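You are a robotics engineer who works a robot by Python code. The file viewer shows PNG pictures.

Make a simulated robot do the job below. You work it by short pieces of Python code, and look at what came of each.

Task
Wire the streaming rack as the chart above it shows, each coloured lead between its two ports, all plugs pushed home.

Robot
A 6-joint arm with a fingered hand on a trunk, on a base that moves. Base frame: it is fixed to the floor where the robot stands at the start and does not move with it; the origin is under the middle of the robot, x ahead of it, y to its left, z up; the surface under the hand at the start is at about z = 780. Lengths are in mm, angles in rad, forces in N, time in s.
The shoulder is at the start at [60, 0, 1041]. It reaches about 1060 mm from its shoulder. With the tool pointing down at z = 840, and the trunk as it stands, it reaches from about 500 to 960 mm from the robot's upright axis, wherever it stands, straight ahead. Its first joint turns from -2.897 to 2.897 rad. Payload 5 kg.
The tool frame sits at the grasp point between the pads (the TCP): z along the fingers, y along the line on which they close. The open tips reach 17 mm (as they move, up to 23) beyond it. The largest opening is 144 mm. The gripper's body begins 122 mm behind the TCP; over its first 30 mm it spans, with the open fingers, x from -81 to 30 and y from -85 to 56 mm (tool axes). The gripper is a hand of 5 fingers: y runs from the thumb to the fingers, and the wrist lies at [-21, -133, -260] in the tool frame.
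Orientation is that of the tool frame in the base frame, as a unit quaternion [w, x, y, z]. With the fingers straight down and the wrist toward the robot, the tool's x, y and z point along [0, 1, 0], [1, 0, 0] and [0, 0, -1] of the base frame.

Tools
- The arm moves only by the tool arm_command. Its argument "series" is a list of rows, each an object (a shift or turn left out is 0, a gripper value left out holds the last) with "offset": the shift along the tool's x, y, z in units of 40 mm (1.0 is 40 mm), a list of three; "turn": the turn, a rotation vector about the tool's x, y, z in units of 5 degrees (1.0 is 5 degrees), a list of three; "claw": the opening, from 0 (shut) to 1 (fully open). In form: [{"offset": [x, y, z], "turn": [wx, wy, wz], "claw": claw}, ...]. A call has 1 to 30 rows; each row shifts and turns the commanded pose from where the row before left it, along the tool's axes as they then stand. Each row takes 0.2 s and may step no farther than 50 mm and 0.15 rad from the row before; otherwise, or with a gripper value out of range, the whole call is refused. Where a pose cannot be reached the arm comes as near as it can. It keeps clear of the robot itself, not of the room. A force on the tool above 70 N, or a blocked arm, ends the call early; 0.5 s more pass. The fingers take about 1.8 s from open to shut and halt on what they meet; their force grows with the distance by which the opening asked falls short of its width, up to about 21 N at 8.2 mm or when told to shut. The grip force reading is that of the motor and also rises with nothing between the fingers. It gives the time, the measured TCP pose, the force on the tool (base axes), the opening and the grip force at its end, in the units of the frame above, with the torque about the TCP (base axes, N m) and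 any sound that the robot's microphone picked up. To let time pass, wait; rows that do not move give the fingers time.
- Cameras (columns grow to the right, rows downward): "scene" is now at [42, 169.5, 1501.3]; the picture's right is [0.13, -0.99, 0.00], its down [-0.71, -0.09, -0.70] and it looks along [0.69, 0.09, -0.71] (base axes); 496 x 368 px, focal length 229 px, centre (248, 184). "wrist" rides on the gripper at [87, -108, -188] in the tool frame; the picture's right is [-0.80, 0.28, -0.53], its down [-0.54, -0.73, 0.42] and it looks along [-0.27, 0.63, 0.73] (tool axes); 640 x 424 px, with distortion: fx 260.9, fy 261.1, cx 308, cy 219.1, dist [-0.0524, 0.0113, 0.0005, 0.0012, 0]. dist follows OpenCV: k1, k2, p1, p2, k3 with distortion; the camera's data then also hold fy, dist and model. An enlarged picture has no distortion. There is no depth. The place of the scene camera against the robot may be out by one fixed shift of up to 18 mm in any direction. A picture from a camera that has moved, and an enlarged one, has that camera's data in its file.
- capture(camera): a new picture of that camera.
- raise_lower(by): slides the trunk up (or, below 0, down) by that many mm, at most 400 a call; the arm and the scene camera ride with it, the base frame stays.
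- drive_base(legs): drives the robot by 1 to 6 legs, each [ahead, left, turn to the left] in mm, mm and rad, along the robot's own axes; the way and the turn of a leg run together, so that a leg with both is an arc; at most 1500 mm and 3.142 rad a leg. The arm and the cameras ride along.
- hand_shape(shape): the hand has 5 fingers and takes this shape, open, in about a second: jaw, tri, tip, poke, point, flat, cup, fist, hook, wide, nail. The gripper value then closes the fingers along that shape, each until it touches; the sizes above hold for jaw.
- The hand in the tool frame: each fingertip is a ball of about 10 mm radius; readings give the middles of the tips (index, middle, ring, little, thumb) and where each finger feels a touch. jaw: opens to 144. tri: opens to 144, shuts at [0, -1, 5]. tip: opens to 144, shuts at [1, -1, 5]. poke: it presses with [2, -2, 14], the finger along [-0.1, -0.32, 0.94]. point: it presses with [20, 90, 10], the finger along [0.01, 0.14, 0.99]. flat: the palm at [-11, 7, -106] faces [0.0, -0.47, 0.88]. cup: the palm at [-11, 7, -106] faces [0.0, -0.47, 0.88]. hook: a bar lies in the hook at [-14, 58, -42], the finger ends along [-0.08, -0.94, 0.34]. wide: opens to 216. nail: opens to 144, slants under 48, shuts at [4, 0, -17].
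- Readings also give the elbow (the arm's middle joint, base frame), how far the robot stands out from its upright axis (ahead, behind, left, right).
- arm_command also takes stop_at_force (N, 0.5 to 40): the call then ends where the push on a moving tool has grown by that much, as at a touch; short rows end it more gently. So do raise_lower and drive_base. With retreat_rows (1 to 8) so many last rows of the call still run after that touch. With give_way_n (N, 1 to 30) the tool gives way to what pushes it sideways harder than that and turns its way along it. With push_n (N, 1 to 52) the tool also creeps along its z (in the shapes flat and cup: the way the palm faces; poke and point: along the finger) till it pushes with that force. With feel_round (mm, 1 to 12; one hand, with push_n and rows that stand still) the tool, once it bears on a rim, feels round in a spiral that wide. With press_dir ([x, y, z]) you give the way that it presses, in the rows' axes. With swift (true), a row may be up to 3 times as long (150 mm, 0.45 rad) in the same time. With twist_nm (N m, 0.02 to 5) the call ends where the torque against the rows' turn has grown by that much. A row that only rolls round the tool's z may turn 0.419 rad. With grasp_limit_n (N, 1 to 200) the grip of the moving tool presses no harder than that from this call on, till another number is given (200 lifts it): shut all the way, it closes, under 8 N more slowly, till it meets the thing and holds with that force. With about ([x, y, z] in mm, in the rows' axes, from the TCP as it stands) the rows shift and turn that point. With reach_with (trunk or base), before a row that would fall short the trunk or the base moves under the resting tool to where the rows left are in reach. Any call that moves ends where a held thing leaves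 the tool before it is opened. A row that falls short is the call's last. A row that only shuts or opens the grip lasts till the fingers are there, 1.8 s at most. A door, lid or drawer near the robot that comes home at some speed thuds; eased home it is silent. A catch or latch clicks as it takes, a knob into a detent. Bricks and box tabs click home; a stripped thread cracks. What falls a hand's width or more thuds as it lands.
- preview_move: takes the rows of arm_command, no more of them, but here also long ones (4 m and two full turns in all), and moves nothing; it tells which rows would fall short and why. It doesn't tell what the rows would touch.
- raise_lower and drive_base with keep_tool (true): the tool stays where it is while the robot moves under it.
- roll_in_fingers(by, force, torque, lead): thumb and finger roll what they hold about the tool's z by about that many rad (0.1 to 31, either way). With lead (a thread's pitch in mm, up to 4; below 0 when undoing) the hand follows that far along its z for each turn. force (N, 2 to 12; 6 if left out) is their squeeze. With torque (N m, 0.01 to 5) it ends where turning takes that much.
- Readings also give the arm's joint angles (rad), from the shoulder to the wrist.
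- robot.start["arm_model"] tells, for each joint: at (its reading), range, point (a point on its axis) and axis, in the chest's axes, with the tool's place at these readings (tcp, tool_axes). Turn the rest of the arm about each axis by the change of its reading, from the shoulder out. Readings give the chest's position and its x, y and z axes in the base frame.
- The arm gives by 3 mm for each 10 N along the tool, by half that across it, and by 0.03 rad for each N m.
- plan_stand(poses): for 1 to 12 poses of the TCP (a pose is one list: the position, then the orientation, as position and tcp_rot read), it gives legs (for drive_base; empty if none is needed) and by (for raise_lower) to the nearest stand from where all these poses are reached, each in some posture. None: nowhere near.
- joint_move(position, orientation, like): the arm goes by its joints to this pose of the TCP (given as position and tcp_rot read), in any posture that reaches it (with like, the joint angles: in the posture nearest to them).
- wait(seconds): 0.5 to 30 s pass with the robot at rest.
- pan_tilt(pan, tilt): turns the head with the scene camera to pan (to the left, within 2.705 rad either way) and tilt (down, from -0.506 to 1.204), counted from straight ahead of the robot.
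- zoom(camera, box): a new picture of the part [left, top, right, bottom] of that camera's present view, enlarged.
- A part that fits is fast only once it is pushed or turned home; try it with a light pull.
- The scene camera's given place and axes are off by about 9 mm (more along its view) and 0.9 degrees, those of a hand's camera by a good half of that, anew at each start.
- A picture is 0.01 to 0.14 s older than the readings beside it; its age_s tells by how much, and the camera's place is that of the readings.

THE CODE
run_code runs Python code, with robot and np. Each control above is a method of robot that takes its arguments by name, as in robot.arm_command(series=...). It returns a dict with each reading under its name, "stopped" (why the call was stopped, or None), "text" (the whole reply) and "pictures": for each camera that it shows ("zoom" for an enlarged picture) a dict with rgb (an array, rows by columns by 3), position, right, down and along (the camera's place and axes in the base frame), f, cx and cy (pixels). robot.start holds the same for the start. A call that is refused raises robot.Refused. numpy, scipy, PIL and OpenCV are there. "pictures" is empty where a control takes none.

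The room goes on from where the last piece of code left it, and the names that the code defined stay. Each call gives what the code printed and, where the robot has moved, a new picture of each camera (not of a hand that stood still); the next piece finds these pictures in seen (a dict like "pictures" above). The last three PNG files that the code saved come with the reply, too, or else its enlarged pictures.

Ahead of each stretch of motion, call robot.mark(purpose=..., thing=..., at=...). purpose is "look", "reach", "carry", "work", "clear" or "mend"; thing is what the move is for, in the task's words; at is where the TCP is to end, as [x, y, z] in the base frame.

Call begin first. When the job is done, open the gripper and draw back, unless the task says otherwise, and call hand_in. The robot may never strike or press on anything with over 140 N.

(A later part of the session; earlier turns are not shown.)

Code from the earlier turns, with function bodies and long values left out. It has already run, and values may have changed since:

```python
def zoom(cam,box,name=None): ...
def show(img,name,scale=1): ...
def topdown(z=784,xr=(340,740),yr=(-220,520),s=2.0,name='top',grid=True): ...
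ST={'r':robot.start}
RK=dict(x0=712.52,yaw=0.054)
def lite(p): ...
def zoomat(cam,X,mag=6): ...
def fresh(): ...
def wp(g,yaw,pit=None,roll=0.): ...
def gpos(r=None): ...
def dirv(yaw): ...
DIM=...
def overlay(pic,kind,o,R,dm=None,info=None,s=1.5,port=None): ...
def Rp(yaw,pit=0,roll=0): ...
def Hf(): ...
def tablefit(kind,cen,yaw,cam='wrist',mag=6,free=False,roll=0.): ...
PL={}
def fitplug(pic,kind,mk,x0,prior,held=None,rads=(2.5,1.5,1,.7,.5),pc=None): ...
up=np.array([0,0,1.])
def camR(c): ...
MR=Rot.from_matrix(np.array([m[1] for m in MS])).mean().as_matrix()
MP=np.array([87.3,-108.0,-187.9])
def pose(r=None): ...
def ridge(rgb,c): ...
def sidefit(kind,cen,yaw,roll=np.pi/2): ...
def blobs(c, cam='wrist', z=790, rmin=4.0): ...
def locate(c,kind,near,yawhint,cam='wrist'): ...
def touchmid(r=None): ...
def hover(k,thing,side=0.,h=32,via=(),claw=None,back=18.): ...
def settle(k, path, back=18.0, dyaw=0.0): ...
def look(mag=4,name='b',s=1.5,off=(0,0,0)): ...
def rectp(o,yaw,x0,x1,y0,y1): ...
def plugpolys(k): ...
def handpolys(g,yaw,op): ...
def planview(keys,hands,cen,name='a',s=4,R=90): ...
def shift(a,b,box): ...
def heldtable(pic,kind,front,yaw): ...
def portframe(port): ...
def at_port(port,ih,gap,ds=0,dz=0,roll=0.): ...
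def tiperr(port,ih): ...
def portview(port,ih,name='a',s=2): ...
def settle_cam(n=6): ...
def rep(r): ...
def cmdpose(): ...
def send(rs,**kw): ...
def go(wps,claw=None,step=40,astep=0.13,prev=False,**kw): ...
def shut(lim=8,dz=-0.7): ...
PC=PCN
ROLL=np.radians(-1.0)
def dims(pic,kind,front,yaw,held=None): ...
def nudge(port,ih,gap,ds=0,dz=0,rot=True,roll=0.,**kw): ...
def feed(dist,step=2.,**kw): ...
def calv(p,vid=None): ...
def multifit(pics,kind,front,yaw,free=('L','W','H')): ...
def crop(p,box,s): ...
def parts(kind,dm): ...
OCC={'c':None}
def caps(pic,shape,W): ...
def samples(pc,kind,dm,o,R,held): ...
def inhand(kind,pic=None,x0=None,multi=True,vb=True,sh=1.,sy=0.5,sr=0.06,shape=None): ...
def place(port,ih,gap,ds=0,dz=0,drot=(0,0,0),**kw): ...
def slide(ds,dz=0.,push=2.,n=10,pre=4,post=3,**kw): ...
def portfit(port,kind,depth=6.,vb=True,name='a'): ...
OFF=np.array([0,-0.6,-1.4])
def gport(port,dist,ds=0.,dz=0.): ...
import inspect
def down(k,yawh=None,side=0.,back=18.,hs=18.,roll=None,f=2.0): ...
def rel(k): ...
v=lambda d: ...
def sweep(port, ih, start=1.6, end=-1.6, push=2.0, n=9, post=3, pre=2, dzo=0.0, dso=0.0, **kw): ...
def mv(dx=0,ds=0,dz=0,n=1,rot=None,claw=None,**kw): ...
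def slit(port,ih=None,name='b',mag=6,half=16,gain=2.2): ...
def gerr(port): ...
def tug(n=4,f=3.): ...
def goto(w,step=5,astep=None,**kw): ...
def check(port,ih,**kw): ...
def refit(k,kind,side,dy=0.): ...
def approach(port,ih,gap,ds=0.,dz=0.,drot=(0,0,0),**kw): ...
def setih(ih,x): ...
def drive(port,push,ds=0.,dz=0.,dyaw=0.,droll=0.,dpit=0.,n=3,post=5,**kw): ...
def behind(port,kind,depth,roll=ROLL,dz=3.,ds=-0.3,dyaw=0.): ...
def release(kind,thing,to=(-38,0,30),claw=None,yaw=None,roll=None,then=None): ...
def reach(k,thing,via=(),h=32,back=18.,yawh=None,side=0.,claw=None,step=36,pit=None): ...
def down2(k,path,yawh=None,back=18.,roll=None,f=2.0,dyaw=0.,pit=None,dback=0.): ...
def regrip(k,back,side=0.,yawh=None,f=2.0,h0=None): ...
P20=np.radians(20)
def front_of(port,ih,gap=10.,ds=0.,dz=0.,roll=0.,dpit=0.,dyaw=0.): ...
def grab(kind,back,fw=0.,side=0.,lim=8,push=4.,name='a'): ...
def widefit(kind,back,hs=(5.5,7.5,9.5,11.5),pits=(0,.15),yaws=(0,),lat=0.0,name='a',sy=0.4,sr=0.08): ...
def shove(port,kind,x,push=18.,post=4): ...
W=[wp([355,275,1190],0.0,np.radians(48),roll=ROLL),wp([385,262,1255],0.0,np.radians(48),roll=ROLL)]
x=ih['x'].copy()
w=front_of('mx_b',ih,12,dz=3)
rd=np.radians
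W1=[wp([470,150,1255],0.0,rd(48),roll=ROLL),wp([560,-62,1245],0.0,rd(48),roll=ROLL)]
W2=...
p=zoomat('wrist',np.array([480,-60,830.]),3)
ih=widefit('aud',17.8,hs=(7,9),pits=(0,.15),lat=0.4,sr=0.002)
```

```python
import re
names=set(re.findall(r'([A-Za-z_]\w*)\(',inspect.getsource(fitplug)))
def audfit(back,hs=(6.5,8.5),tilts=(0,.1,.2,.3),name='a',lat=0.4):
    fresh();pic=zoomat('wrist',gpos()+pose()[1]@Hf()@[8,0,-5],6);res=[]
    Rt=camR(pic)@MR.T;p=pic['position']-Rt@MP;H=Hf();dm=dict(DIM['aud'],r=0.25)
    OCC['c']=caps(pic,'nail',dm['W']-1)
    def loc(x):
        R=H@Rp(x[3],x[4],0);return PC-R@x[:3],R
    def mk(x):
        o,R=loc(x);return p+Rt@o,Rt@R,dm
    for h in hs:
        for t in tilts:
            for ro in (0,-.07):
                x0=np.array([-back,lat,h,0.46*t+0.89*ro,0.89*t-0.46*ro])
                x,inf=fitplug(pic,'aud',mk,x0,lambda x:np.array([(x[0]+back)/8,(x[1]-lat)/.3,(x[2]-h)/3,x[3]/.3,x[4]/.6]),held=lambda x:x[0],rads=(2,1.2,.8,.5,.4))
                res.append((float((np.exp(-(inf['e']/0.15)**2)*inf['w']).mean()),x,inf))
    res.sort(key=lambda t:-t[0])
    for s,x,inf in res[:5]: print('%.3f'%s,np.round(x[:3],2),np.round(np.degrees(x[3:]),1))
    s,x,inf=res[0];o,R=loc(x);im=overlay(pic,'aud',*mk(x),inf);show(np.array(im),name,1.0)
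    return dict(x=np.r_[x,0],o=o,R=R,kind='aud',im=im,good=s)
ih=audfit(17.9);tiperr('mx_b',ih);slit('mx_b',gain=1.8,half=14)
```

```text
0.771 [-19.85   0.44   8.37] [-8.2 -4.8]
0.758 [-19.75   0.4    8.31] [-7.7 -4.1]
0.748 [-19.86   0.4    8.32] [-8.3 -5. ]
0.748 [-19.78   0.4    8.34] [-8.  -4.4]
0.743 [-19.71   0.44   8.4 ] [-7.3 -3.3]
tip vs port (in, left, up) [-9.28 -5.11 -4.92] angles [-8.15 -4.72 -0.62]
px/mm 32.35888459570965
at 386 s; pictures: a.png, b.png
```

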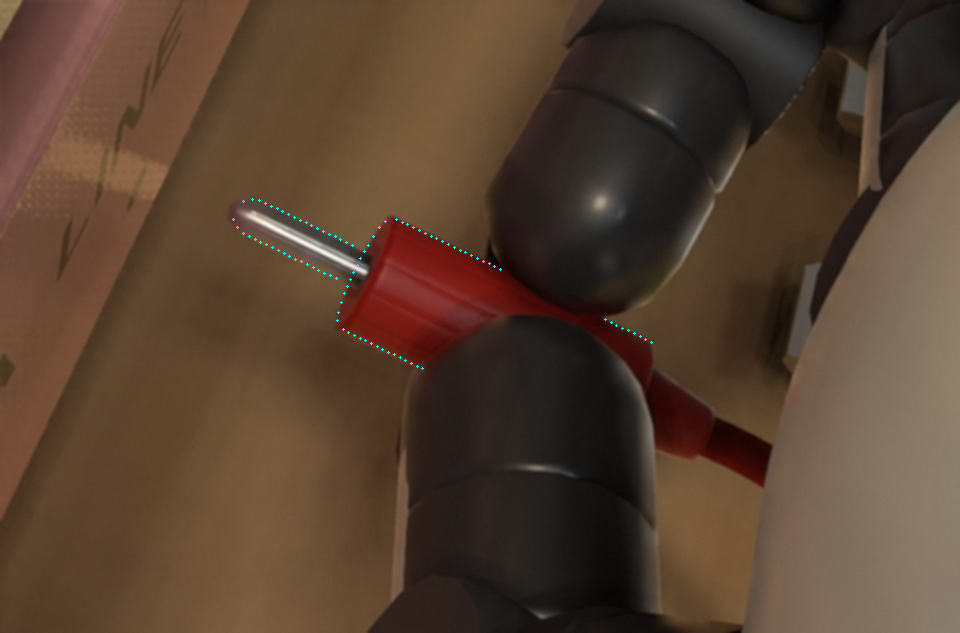

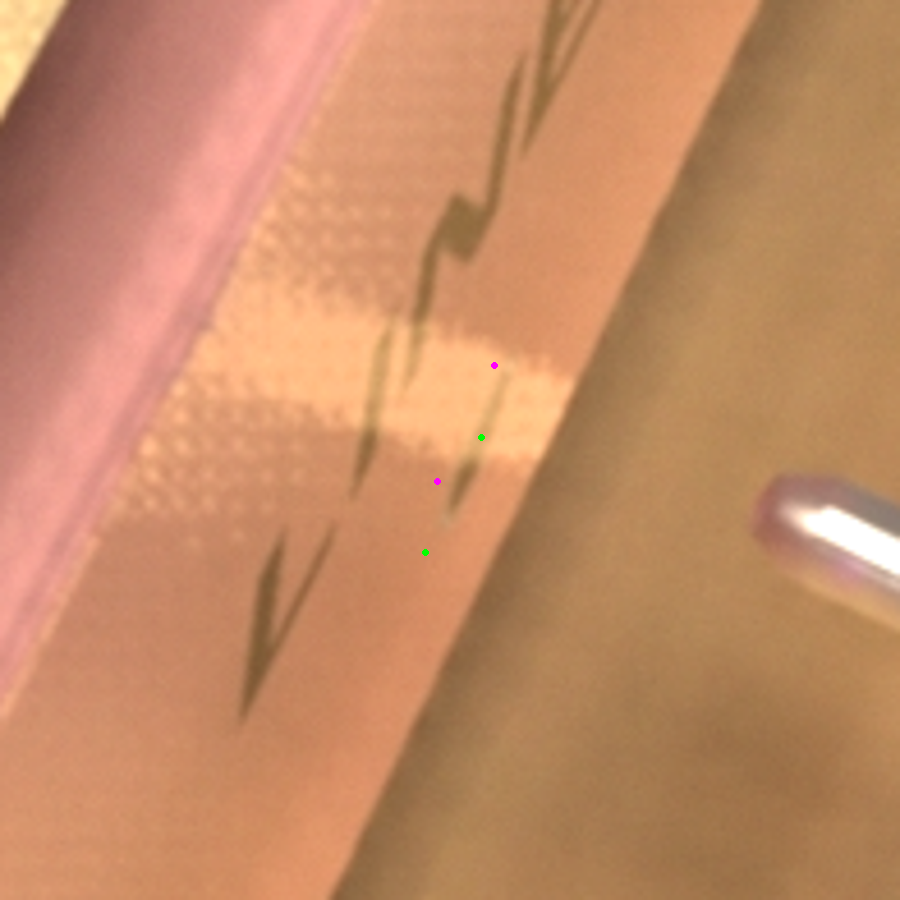

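```python
def audfit(back,sign=0,hs=(6.5,8.5),tilts=(0,.1,.2),name='a',lat=0.4):
    fresh();pic=zoomat('wrist',gpos()+pose()[1]@Hf()@[8,0,-5],6);res=[]
    Rt=camR(pic)@MR.T;p=pic['position']-Rt@MP;H=Hf();dm=dict(DIM['aud'],r=0.25)
    OCC['c']=caps(pic,'nail',dm['W']-1)
    def loc(x):
        R=H@Rp(x[3],x[4],0);return PC-R@x[:3],R
    def mk(x):
        o,R=loc(x);return p+Rt@o,Rt@R,dm
    def face(x):
        o,R,_=mk(x);v=pic['position']-o;return R[:,0]@v/np.linalg.norm(v)
    for h in hs:
        for t in tilts:
            for ro in (0,-.07):
                t_=t*(sign or 1);x0=np.array([-back,lat,h,0.46*t_+0.89*ro,0.89*t_-0.46*ro])
                x,inf=fitplug(pic,'aud',mk,x0,lambda x:np.array([(x[0]+back)/8,(x[1]-lat)/.3,(x[2]-h)/3,x[3]/.3,x[4]/.6,min(sign*face(x),0)*300]),held=lambda x:x[0],rads=(1.6,1.0,.7,.5,.4))
                res.append((float((np.exp(-(inf['e']/0.15)**2)*inf['w']).mean()),x,inf))
    res.sort(key=lambda t:-t[0])
    for s,x,inf in res[:4]: print('%.3f'%s,np.round(x[:3],2),np.round(np.degrees(x[3:]),1),'face %.1f'%np.degrees(face(x)))
    s,x,inf=res[0];o,R=loc(x);im=overlay(pic,'aud',*mk(x),inf);show(np.array(im),name,1.0)
    return dict(x=np.r_[x,0],o=o,R=R,kind='aud',im=im,good=s)
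ih=audfit(17.5,+1,tilts=(.1,.15,.2));tiperr('mx_b',ih)
```

```text
0.735 [-18.22   0.41   8.41] [-4.5  1.9] face -0.0
0.723 [-17.76   0.5    8.49] [-0.6  8.9] face 7.8
0.714 [-17.81   0.5    8.51] [-0.8  8.6] face 7.4
0.706 [-18.12   0.42   8.45] [-4.5  2. ] face -0.0
tip vs port (in, left, up) [-9.56 -2.88 -1.06] angles [-4.38  2.03 -0.63]
at 386 s; pictures: a.png
```

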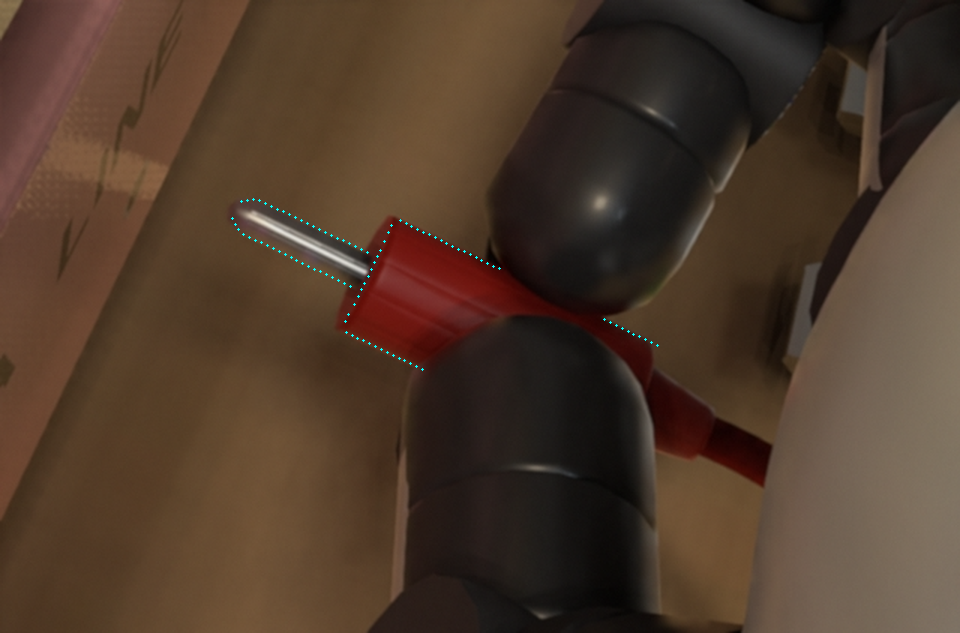

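```python
ih=setih(ih,np.array([-17.76,0.5,8.49,rd(-0.6),rd(8.9),0]));tiperr('mx_b',ih)
robot.mark(purpose='work',thing='red lead plug into MIXER LINE B',at=[float(a) for a in front_of('mx_b',ih,-13)[0]])
r=approach('mx_b',ih,3.0,-0.6,0.8,drot=(0,0,0))
e=tiperr('mx_b',ih);slit('mx_b',gain=1.8,half=12)
```

```text
tip vs port (in, left, up) [-9.23 -0.75  2.76] angles [-0.45  8.94 -0.64]
t 386.7 G [691.5 -75.6 835.6] yaw 0.047 pitch 20.0 roll -0.6 F [0.4, 1.1, 0.0] open 3.0 grip 4.1  (1) err [ 1.   0.2 -2. ]
   > touch: [[3.6, 4.5, -11.3], -, -, -, [1.2, -5.7, -8.0]]
tip vs port (in, left, up) [-2.02 -1.2  -2.59] angles [-0.59  8.9  -0.57]
px/mm 37.68871299386461
at 387 s; pictures: scene, wrist, b.png
```

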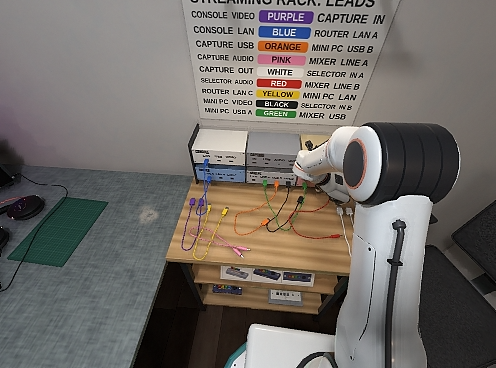

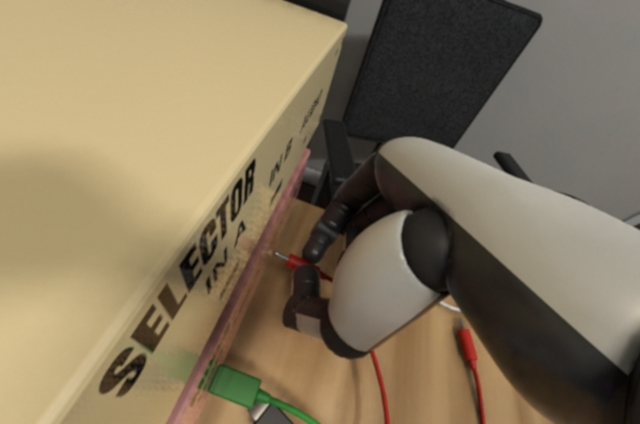

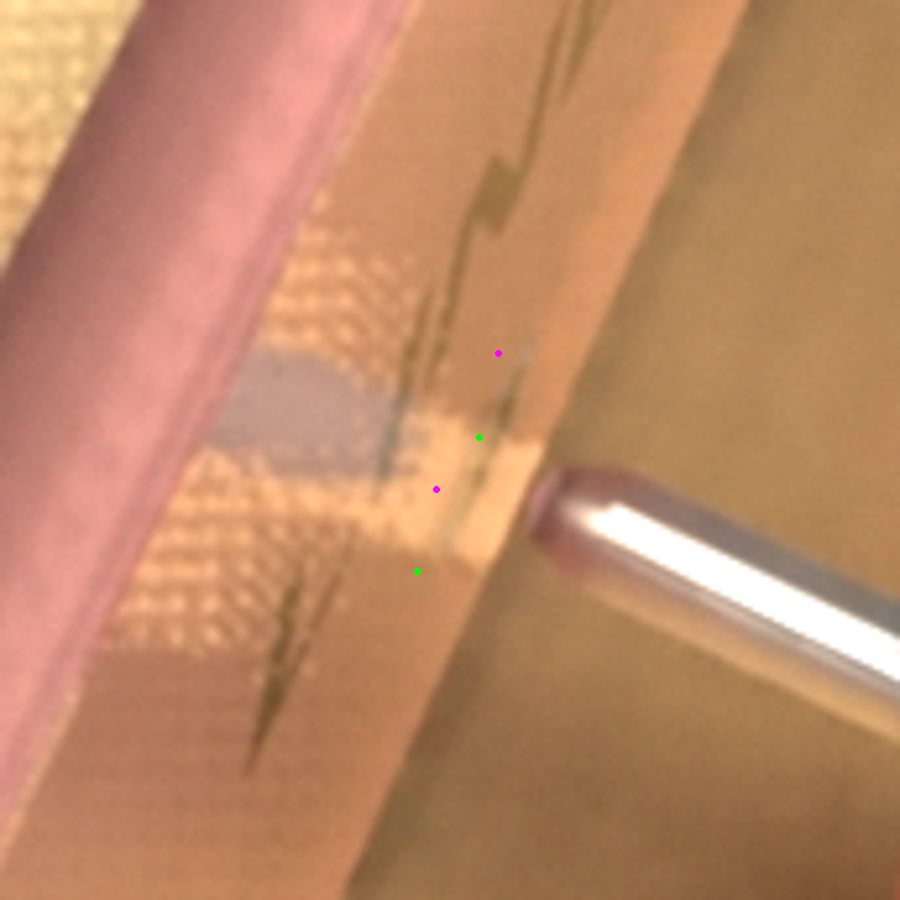

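```python
r=mv(0.3,-0.1,1.3)
e=tiperr('mx_b',ih)-OFF
r=drive('mx_b',2.2,ds=np.clip(-0.6-e[1],-1,1),dz=np.clip(0.1-e[2],-1,1),n=1,post=6)
gerr('mx_b');e=tiperr('mx_b',ih);slit('mx_b',gain=1.8,half=16)
```

```text
t 387.4 G [693.4 -75.2 836.1] yaw 0.049 pitch 20.1 roll -0.6 F [0.7, 0.3, 0.4] open 3.0 grip 4.5  (1) err [ 2.6  0.7 -2.7]
   > touch: [[4.5, 3.3, -10.9], -, -, -, [0.7, -5.5, -8.7]]
tip vs port (in, left, up) [-0.11 -0.82 -1.98] angles [-0.49  9.02 -0.56]
t 389.1 G [696.8 -76.1 836.4] yaw 0.047 pitch 20.1 roll -0.6 F [-1.9, 0.2, -0.2] open 3.0 grip 4.9  (1) err 
   > mean force: [-0.35, -0.08, -0.09]
   > touch: [[3.3, 4.4, -10.8], -, -, -, [0.3, -6.5, -7.4]]
G vs port (in,left,up) [-30.13  -1.31   2.6 ]
tip vs port (in, left, up) [ 3.24 -1.92 -1.77] angles [-0.58  8.98 -0.62]
px/mm 28.305990527780022
at 389 s; pictures: scene, wrist, b.png
```

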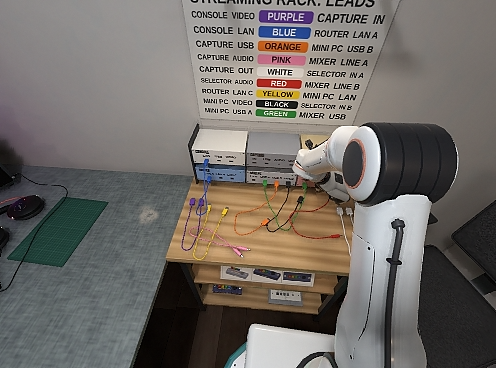

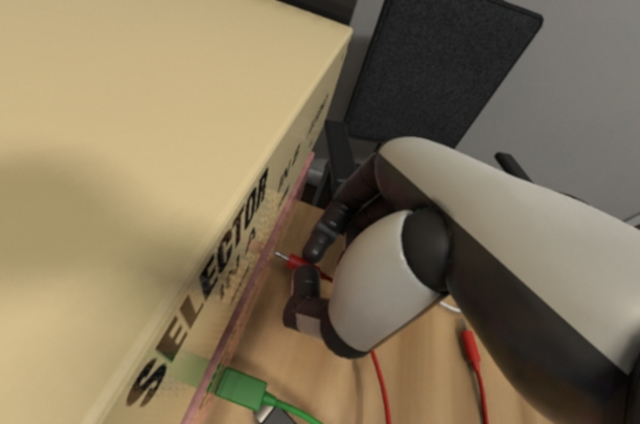

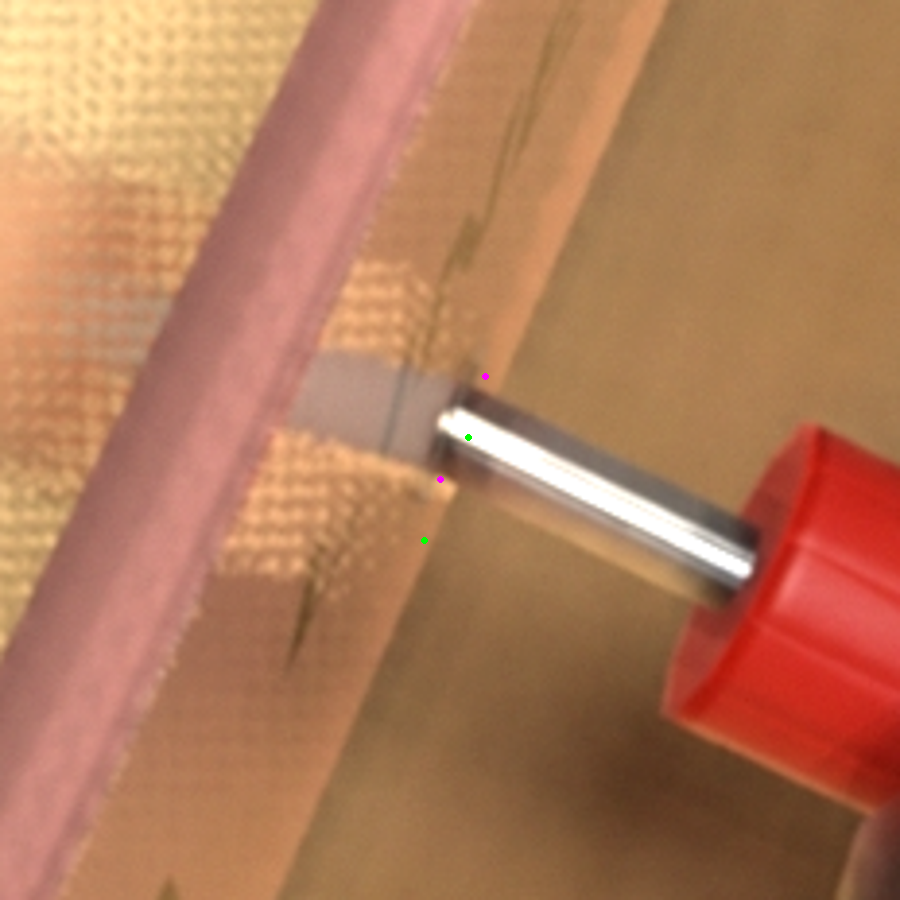

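```python
r=drive('mx_b',4.,ds=0.5,dz=4.3,dpit=rd(-1.),n=5,post=3,grasp_limit_n=16)
gerr('mx_b');x=portfit('mx_b','aud',7)
```

```text
t 390.9 G [698.7 -74.  839.4] yaw 0.048 pitch 19.0 roll -0.7 F [-2.7, -1.1, -1.2] open 2.3 grip 15.6  (1) err 
   > mean force: [-2.84, -0.77, -0.57]
   > touch: [[2.1, 4.9, -10.9], -, -, -, [-0.5, -6.1, -8.6]]
G vs port (in,left,up) [-28.08   0.7    5.65]
in port: depth 4.3 of 14.0, left 0.3 up -0.6 deg [-1.98  1.57 -0.02] good 1.00
at 391 s; pictures: scene, wrist, a.png
```

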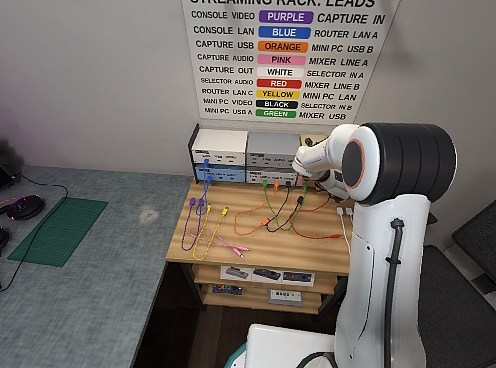

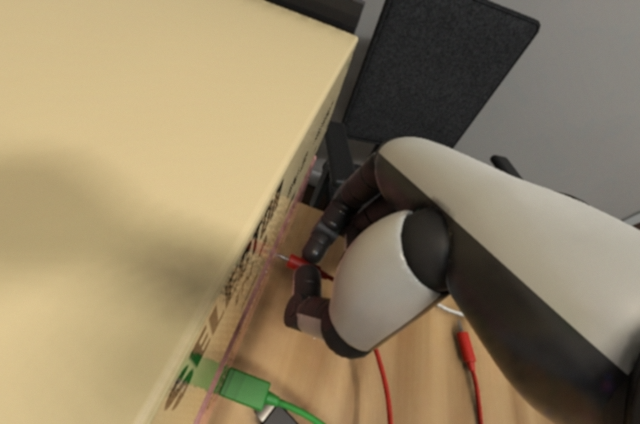

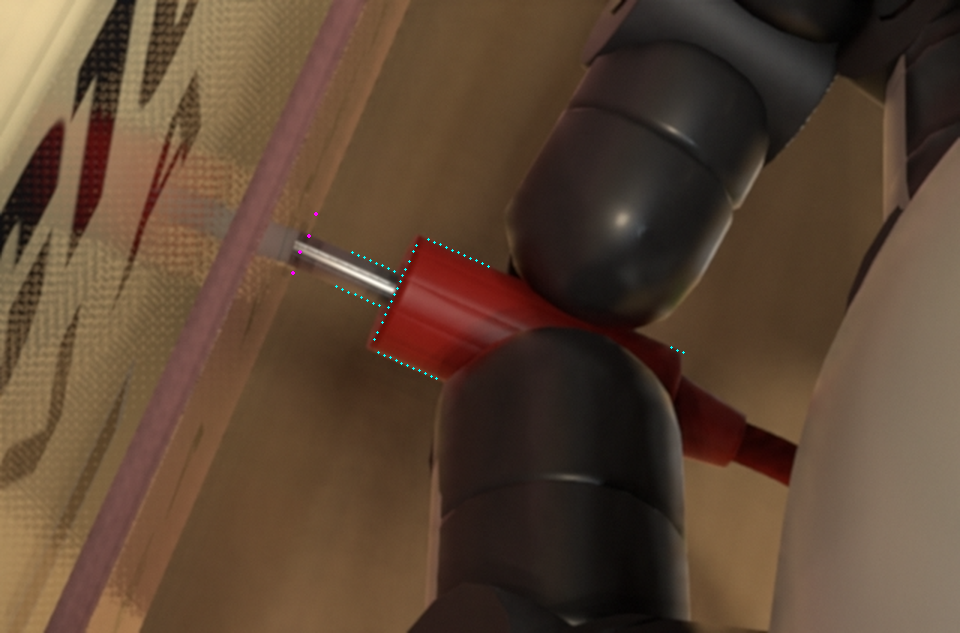

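```python
r=drive('mx_b',11.,ds=-0.4,dz=1.6,n=3,post=4,grasp_limit_n=200)
gerr('mx_b');x=portfit('mx_b','aud',10)
```

```text
t 392.5 G [703.1 -74.1 841.1] yaw 0.043 pitch 19.0 roll -0.7 F [-7.5, -1.1, 0.1] open 1.8 grip 21.1  (1) err 
   > mean force: [-6.86, -0.24, -0.02]
   > touch: [[2.0, 4.9, -10.0], -, -, -, [1.1, -5.0, -8.0]]
G vs port (in,left,up) [-23.67   0.37   7.32]
in port: depth 7.9 of 14.0, left 0.3 up -0.4 deg [-0.11  0.61 -0.02] good 1.00
at 393 s; pictures: scene, wrist, a.png
```

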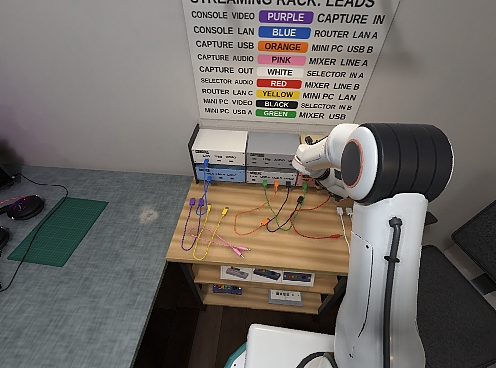

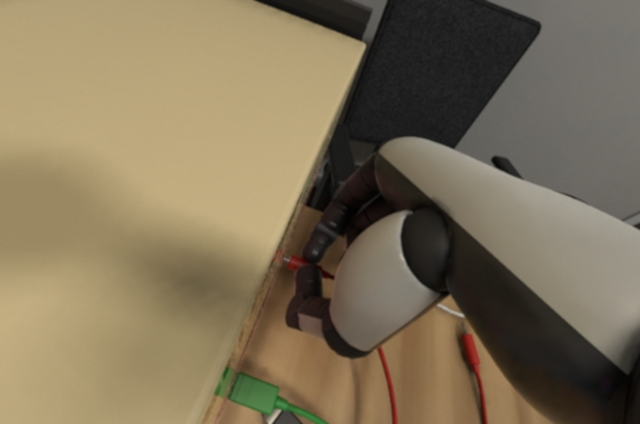

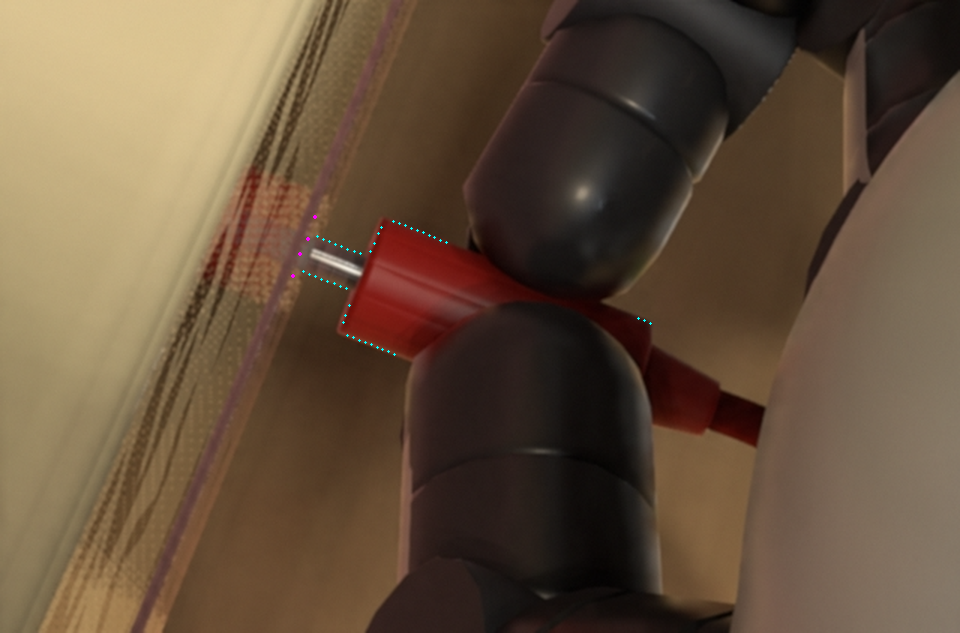

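```python
import inspect
robot.mark(purpose='work',thing='red plug into the mixer port b',at=[float(x) for x in pose()[0]+dirv(RK['yaw'])*6])
r=drive('mx_b',16,n=2,post=3)
gerr('mx_b');x=portfit('mx_b','aud',13)
```

```text
t 393.9 G [709.3 -75.3 841.6] yaw 0.046 pitch 18.9 roll -0.8 F [-11.2, 1.1, 1.6] open 1.5 grip 21.0  (1) err 
   > mean force: [-9.48, -0.05, 0.85]
   > touch: [[1.8, 4.9, -9.4], -, -, -, [2.1, -5.9, -9.1]]
   > heard: snap
G vs port (in,left,up) [-17.54  -1.12   7.82]
in port: depth 8.0 of 14.0, left -0.3 up 0.2 deg [ 0.26 -0.35 -0.  ] good 0.48
at 394 s; pictures: scene, wrist, a.png
```

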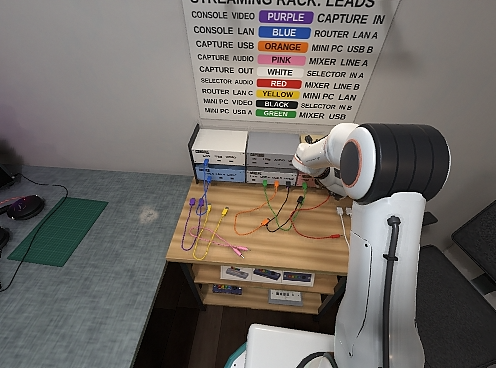

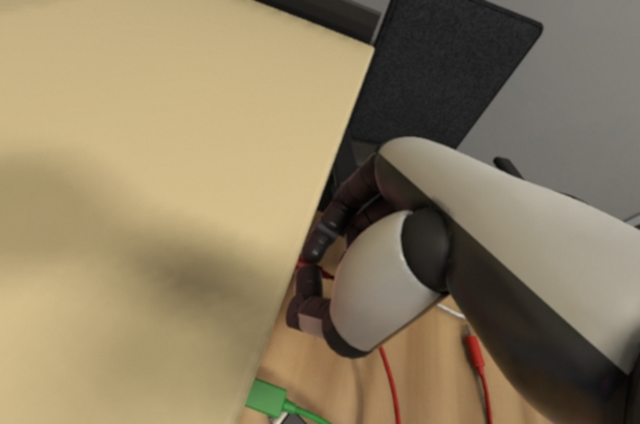

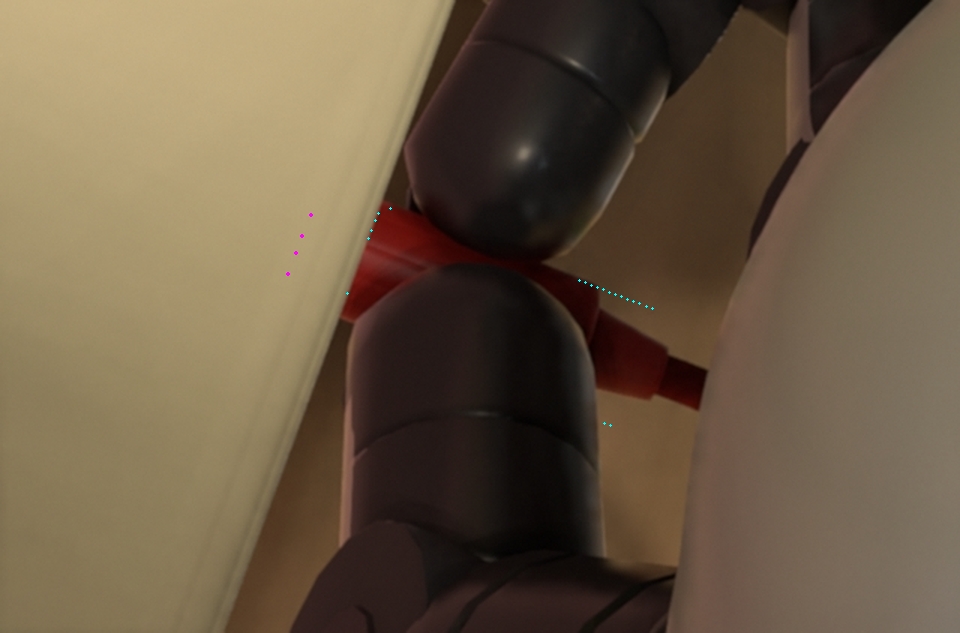

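```python
fresh();OCC['c']=None
k=tablefit('aud',(515,-92),-1.3);show(np.array(k['im']),'a',1.3);PL['r2']=k
topdown(xr=(380,740),yr=(-220,300),s=2.2,name='b')
p=zoom('wrist',[380,250,560,424]);show(p['rgb'],'c',1.3)
```

```text
aud front [ 516.74 -104.81  785.45] yaw -1.294 pitch -0.5 roll -0.0 good 0.93
at 394 s; pictures: a.png, b.png, c.png
```

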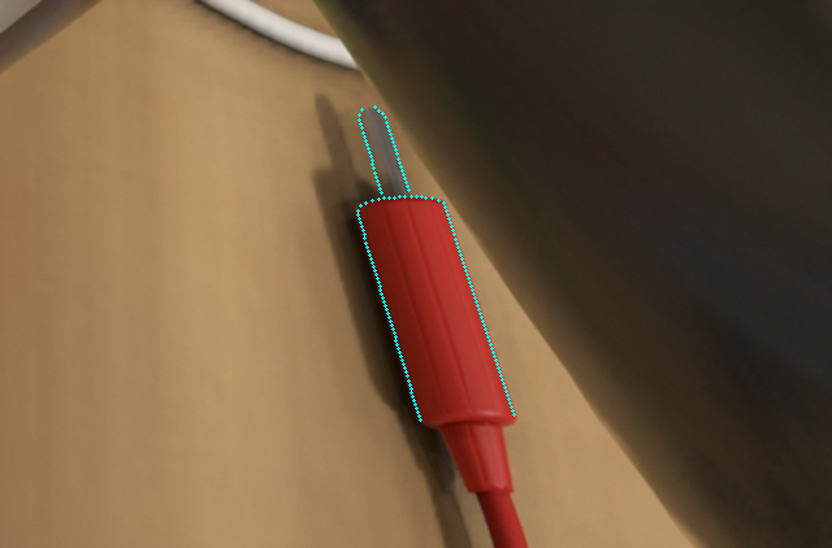

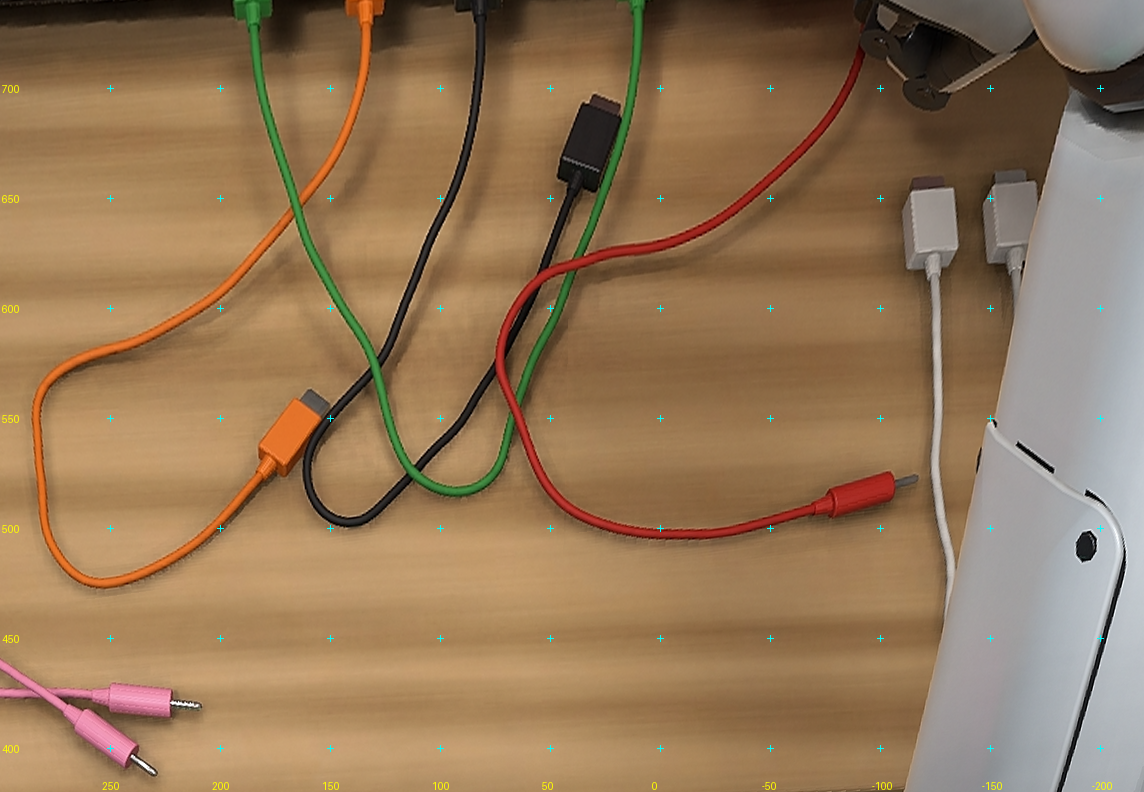

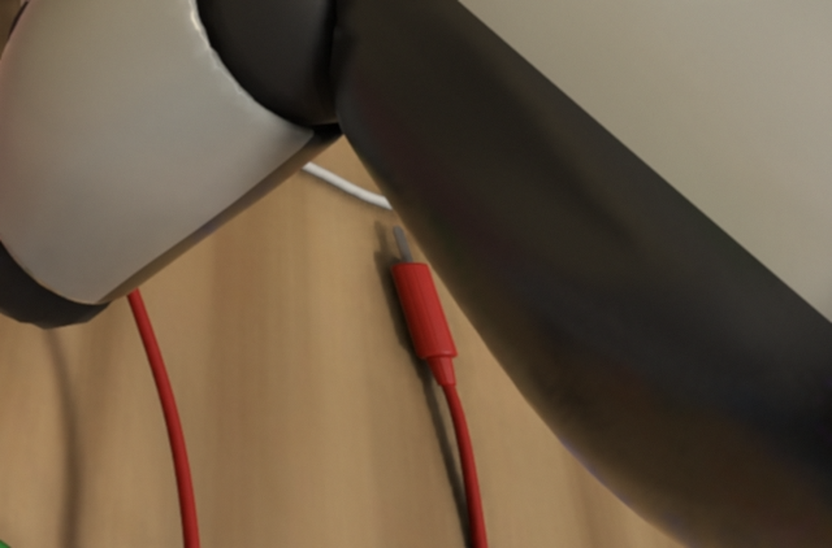

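```python
PIT=P20
via=release('aud','red plug in mixer port b',to=(-45,0,35),yaw=-0.1)
k=reach(PL['r2'],'second red plug',via=via,h=30,back=17.)
fresh();x=portfit('mx_b','aud',13,name='b')
```

```text
t 396.0 G [708.7 -75.1 841.8] yaw 0.048 pitch 19.0 roll -0.7 F [-0.4, 0.0, 0.3] open 19.9 grip 0.1  (1) err [3.9 0.4 0.2]
   > mean force: [-0.3, -0.19, -0.3]
t 398.8 G [511.4 -88.6 809.1] yaw -1.291 pitch 20.2 roll -1.3 F [0.2, -0.5, 0.5] open 21.0 grip 0.1  (1) err [-0.7 -0.2 -0.5]
aud front [ 517.6  -103.13  785.46] yaw -1.295 pitch -0.0 roll 0.0 good 0.79
G vs plug: back 15.7 left -2.0 dyaw 0.004
in port: depth 13.0 of 14.0, left 0.0 up 0.0 deg [0. 0. 0.] good 0.00
at 399 s; pictures: scene, wrist, a.png, b.png
```

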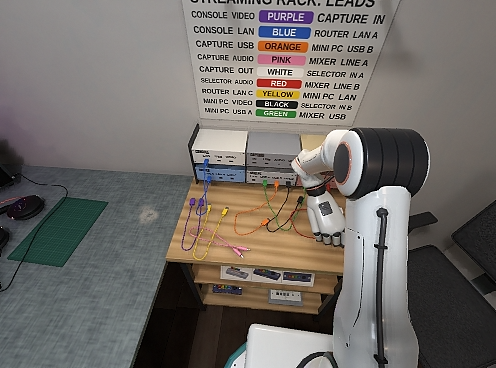

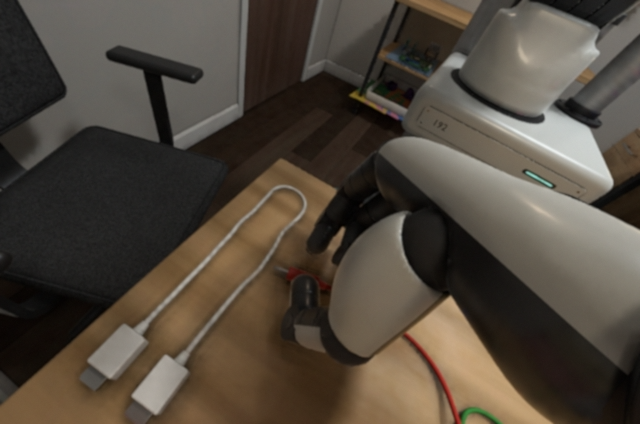

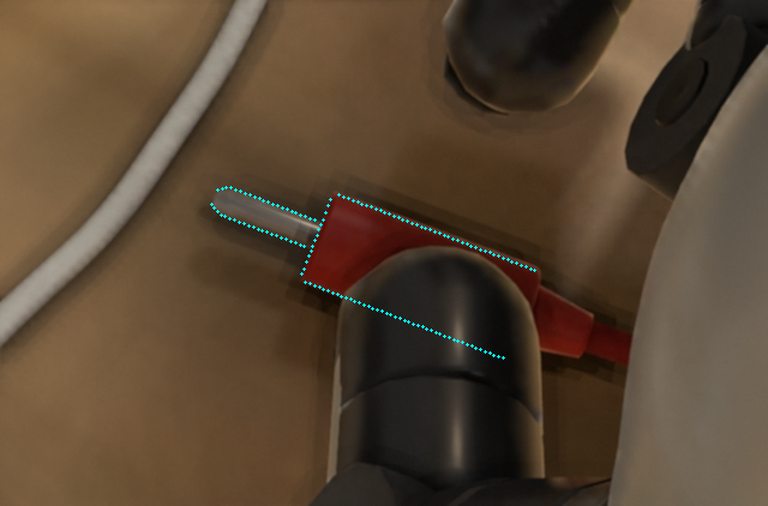

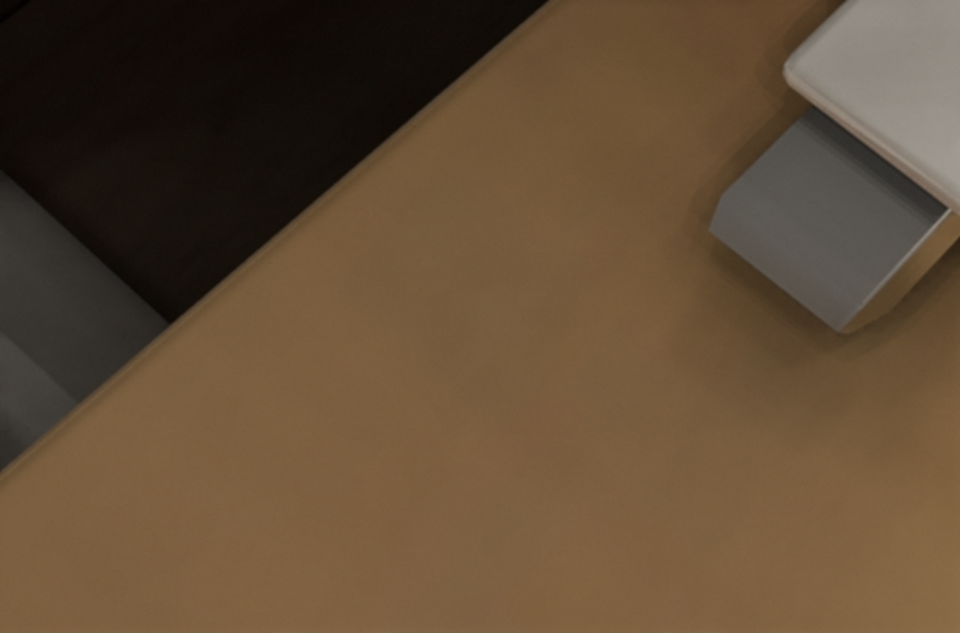

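```python
r=down2(k,[(0,20)],back=17.)
k=refit(k,'aud',0.)
```

```text
t 400.8 G [512.5 -86.3 790.8] yaw -1.287 pitch 20.0 roll -1.2 F [0.3, 0.6, 0.4] open 23.3 grip 0.1 STOP (1) err 
   > touch: [-, -, -, -, [-4.3, -23.7, -6.7]]
   > stopped in row 7: the force on the tool changed by as much as was asked
height 11.1
aud front [ 517.16 -102.86  785.5 ] yaw -1.295 pitch -0.1 roll 0.0 good 1.00
G vs plug: back 17.2 left 0.0 dyaw 0.008
at 401 s; pictures: scene, wrist, a.png
```

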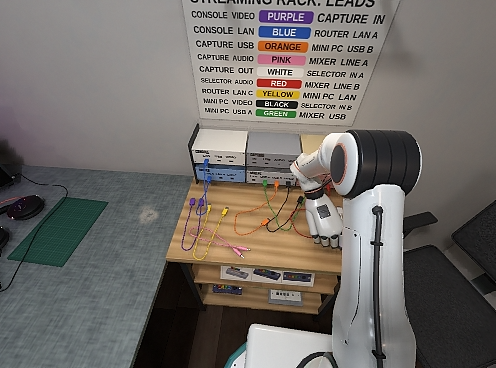

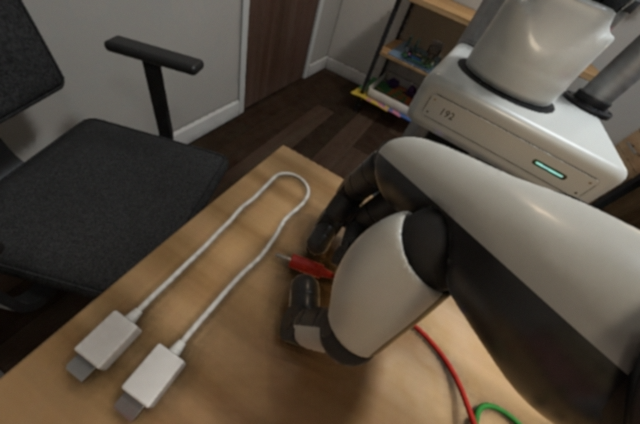

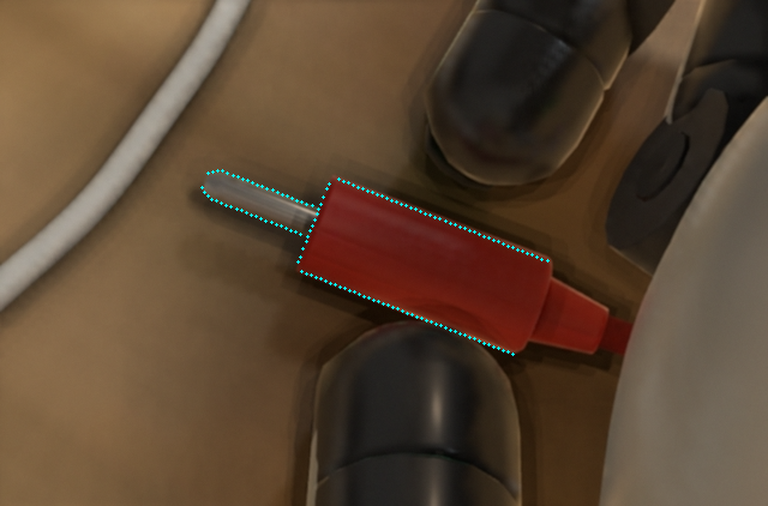

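```python
ih=grab('aud',17.2,fw=0.,side=0.,lim=8,push=4)
```

```text
t 402.4 G [513.  -86.2 791.1] yaw -1.292 pitch 20.0 roll -1.0 F [1.5, 0.5, 3.8] open 6.6 grip 7.9  (1) err 
   > mean force: [0.53, 0.61, 3.71]
   > touch: [[4.0, 3.9, -13.8], -, -, -, [-1.2, -13.6, -10.6]]
height 11.4 [4.7, 12.4, -16.6] [3.2, -16.4, -17.6]
inhand [-16.73  -0.46   5.69] deg [ 2.45 -0.78  0.97] good 1.00
at 402 s; pictures: scene, wrist, a.png
```

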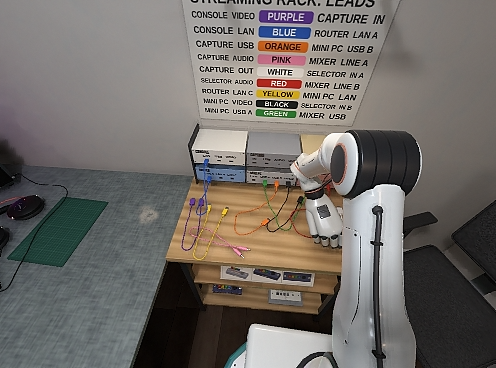

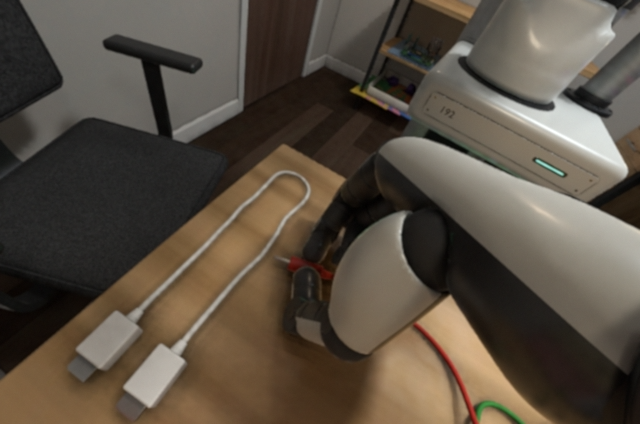

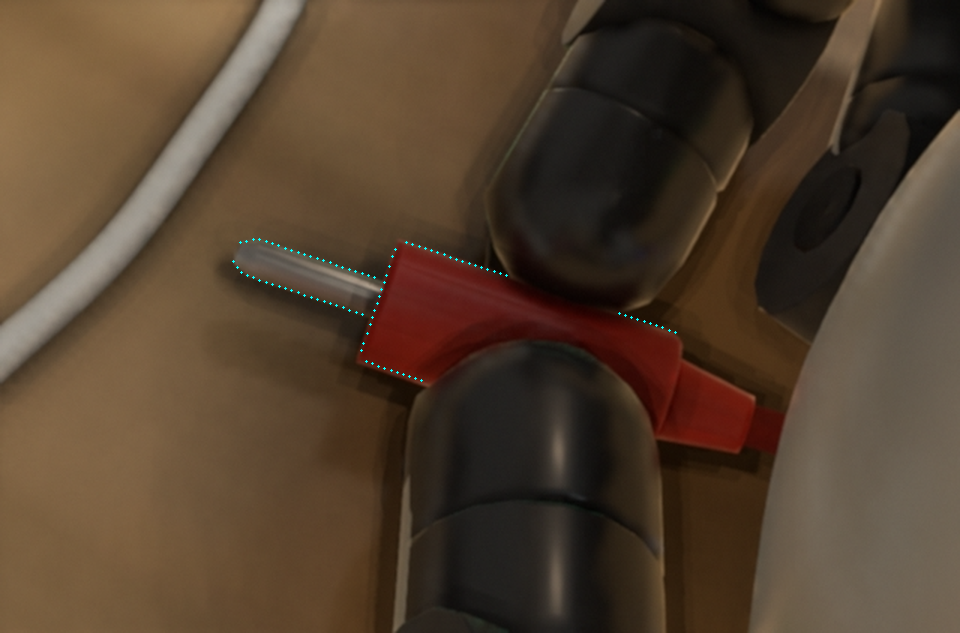

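```python
ih=setih(ih,[-16.7,-0.4,6.5,0.03,0,0])
w=front_of('sel_aud',ih,gap=11)
robot.mark(purpose='carry',thing='red plug to the selector audio port',at=[float(x) for x in w[0]])
g=gpos();ST['cmd']=None
r=go([wp(g+up*24,-1.29,roll=ROLL)],step=8,grasp_limit_n=12)
r=go([wp([535,-85,875],-0.95,roll=ROLL),wp([600,-92,925],-0.3,roll=ROLL),wp(gport('sel_aud',62,0,7),RK['yaw'],roll=ROLL),w],step=30,astep=0.12)
ih=audfit(16.7);e=tiperr('sel_aud',ih);slit('sel_aud')
```

```text
t 403.8 G [513.6 -86.9 813.5] yaw -1.292 pitch 20.0 roll -1.0 F [0.7, -0.9, -1.1] open 4.4 grip 5.1  (1) err [ 0.6 -0.7 -1.6]
   > touch: [[1.9, 2.2, -11.6], -, -, -, [3.0, -6.8, -12.2]]
t 407.1 G [688.9 -99.8 931.5] yaw 0.050 pitch 19.8 roll -1.2 F [-0.2, 0.2, -0.9] open 3.0 grip 5.2  (2) err [ 3.1  1.6 -3.2]
   > touch: [[2.0, 3.0, -11.0], -, -, -, [3.2, -7.2, -10.2]]
0.784 [-16.77   0.35   9.11] [0.7 2.8] face 3.5
0.777 [-16.82   0.35   9.12] [0.5 2.5] face 3.2
0.771 [-16.81   0.35   9.12] [0.5 2.6] face 3.2
0.450 [-17.16   0.38   8.28] [-6.2 -1.3] face -3.3
tip vs port (in, left, up) [-7.34 -0.4  -5.8 ] angles [ 0.82  2.59 -1.23]
px/mm 28.299961017355052
at 408 s; pictures: scene, wrist, a.png, b.png
```

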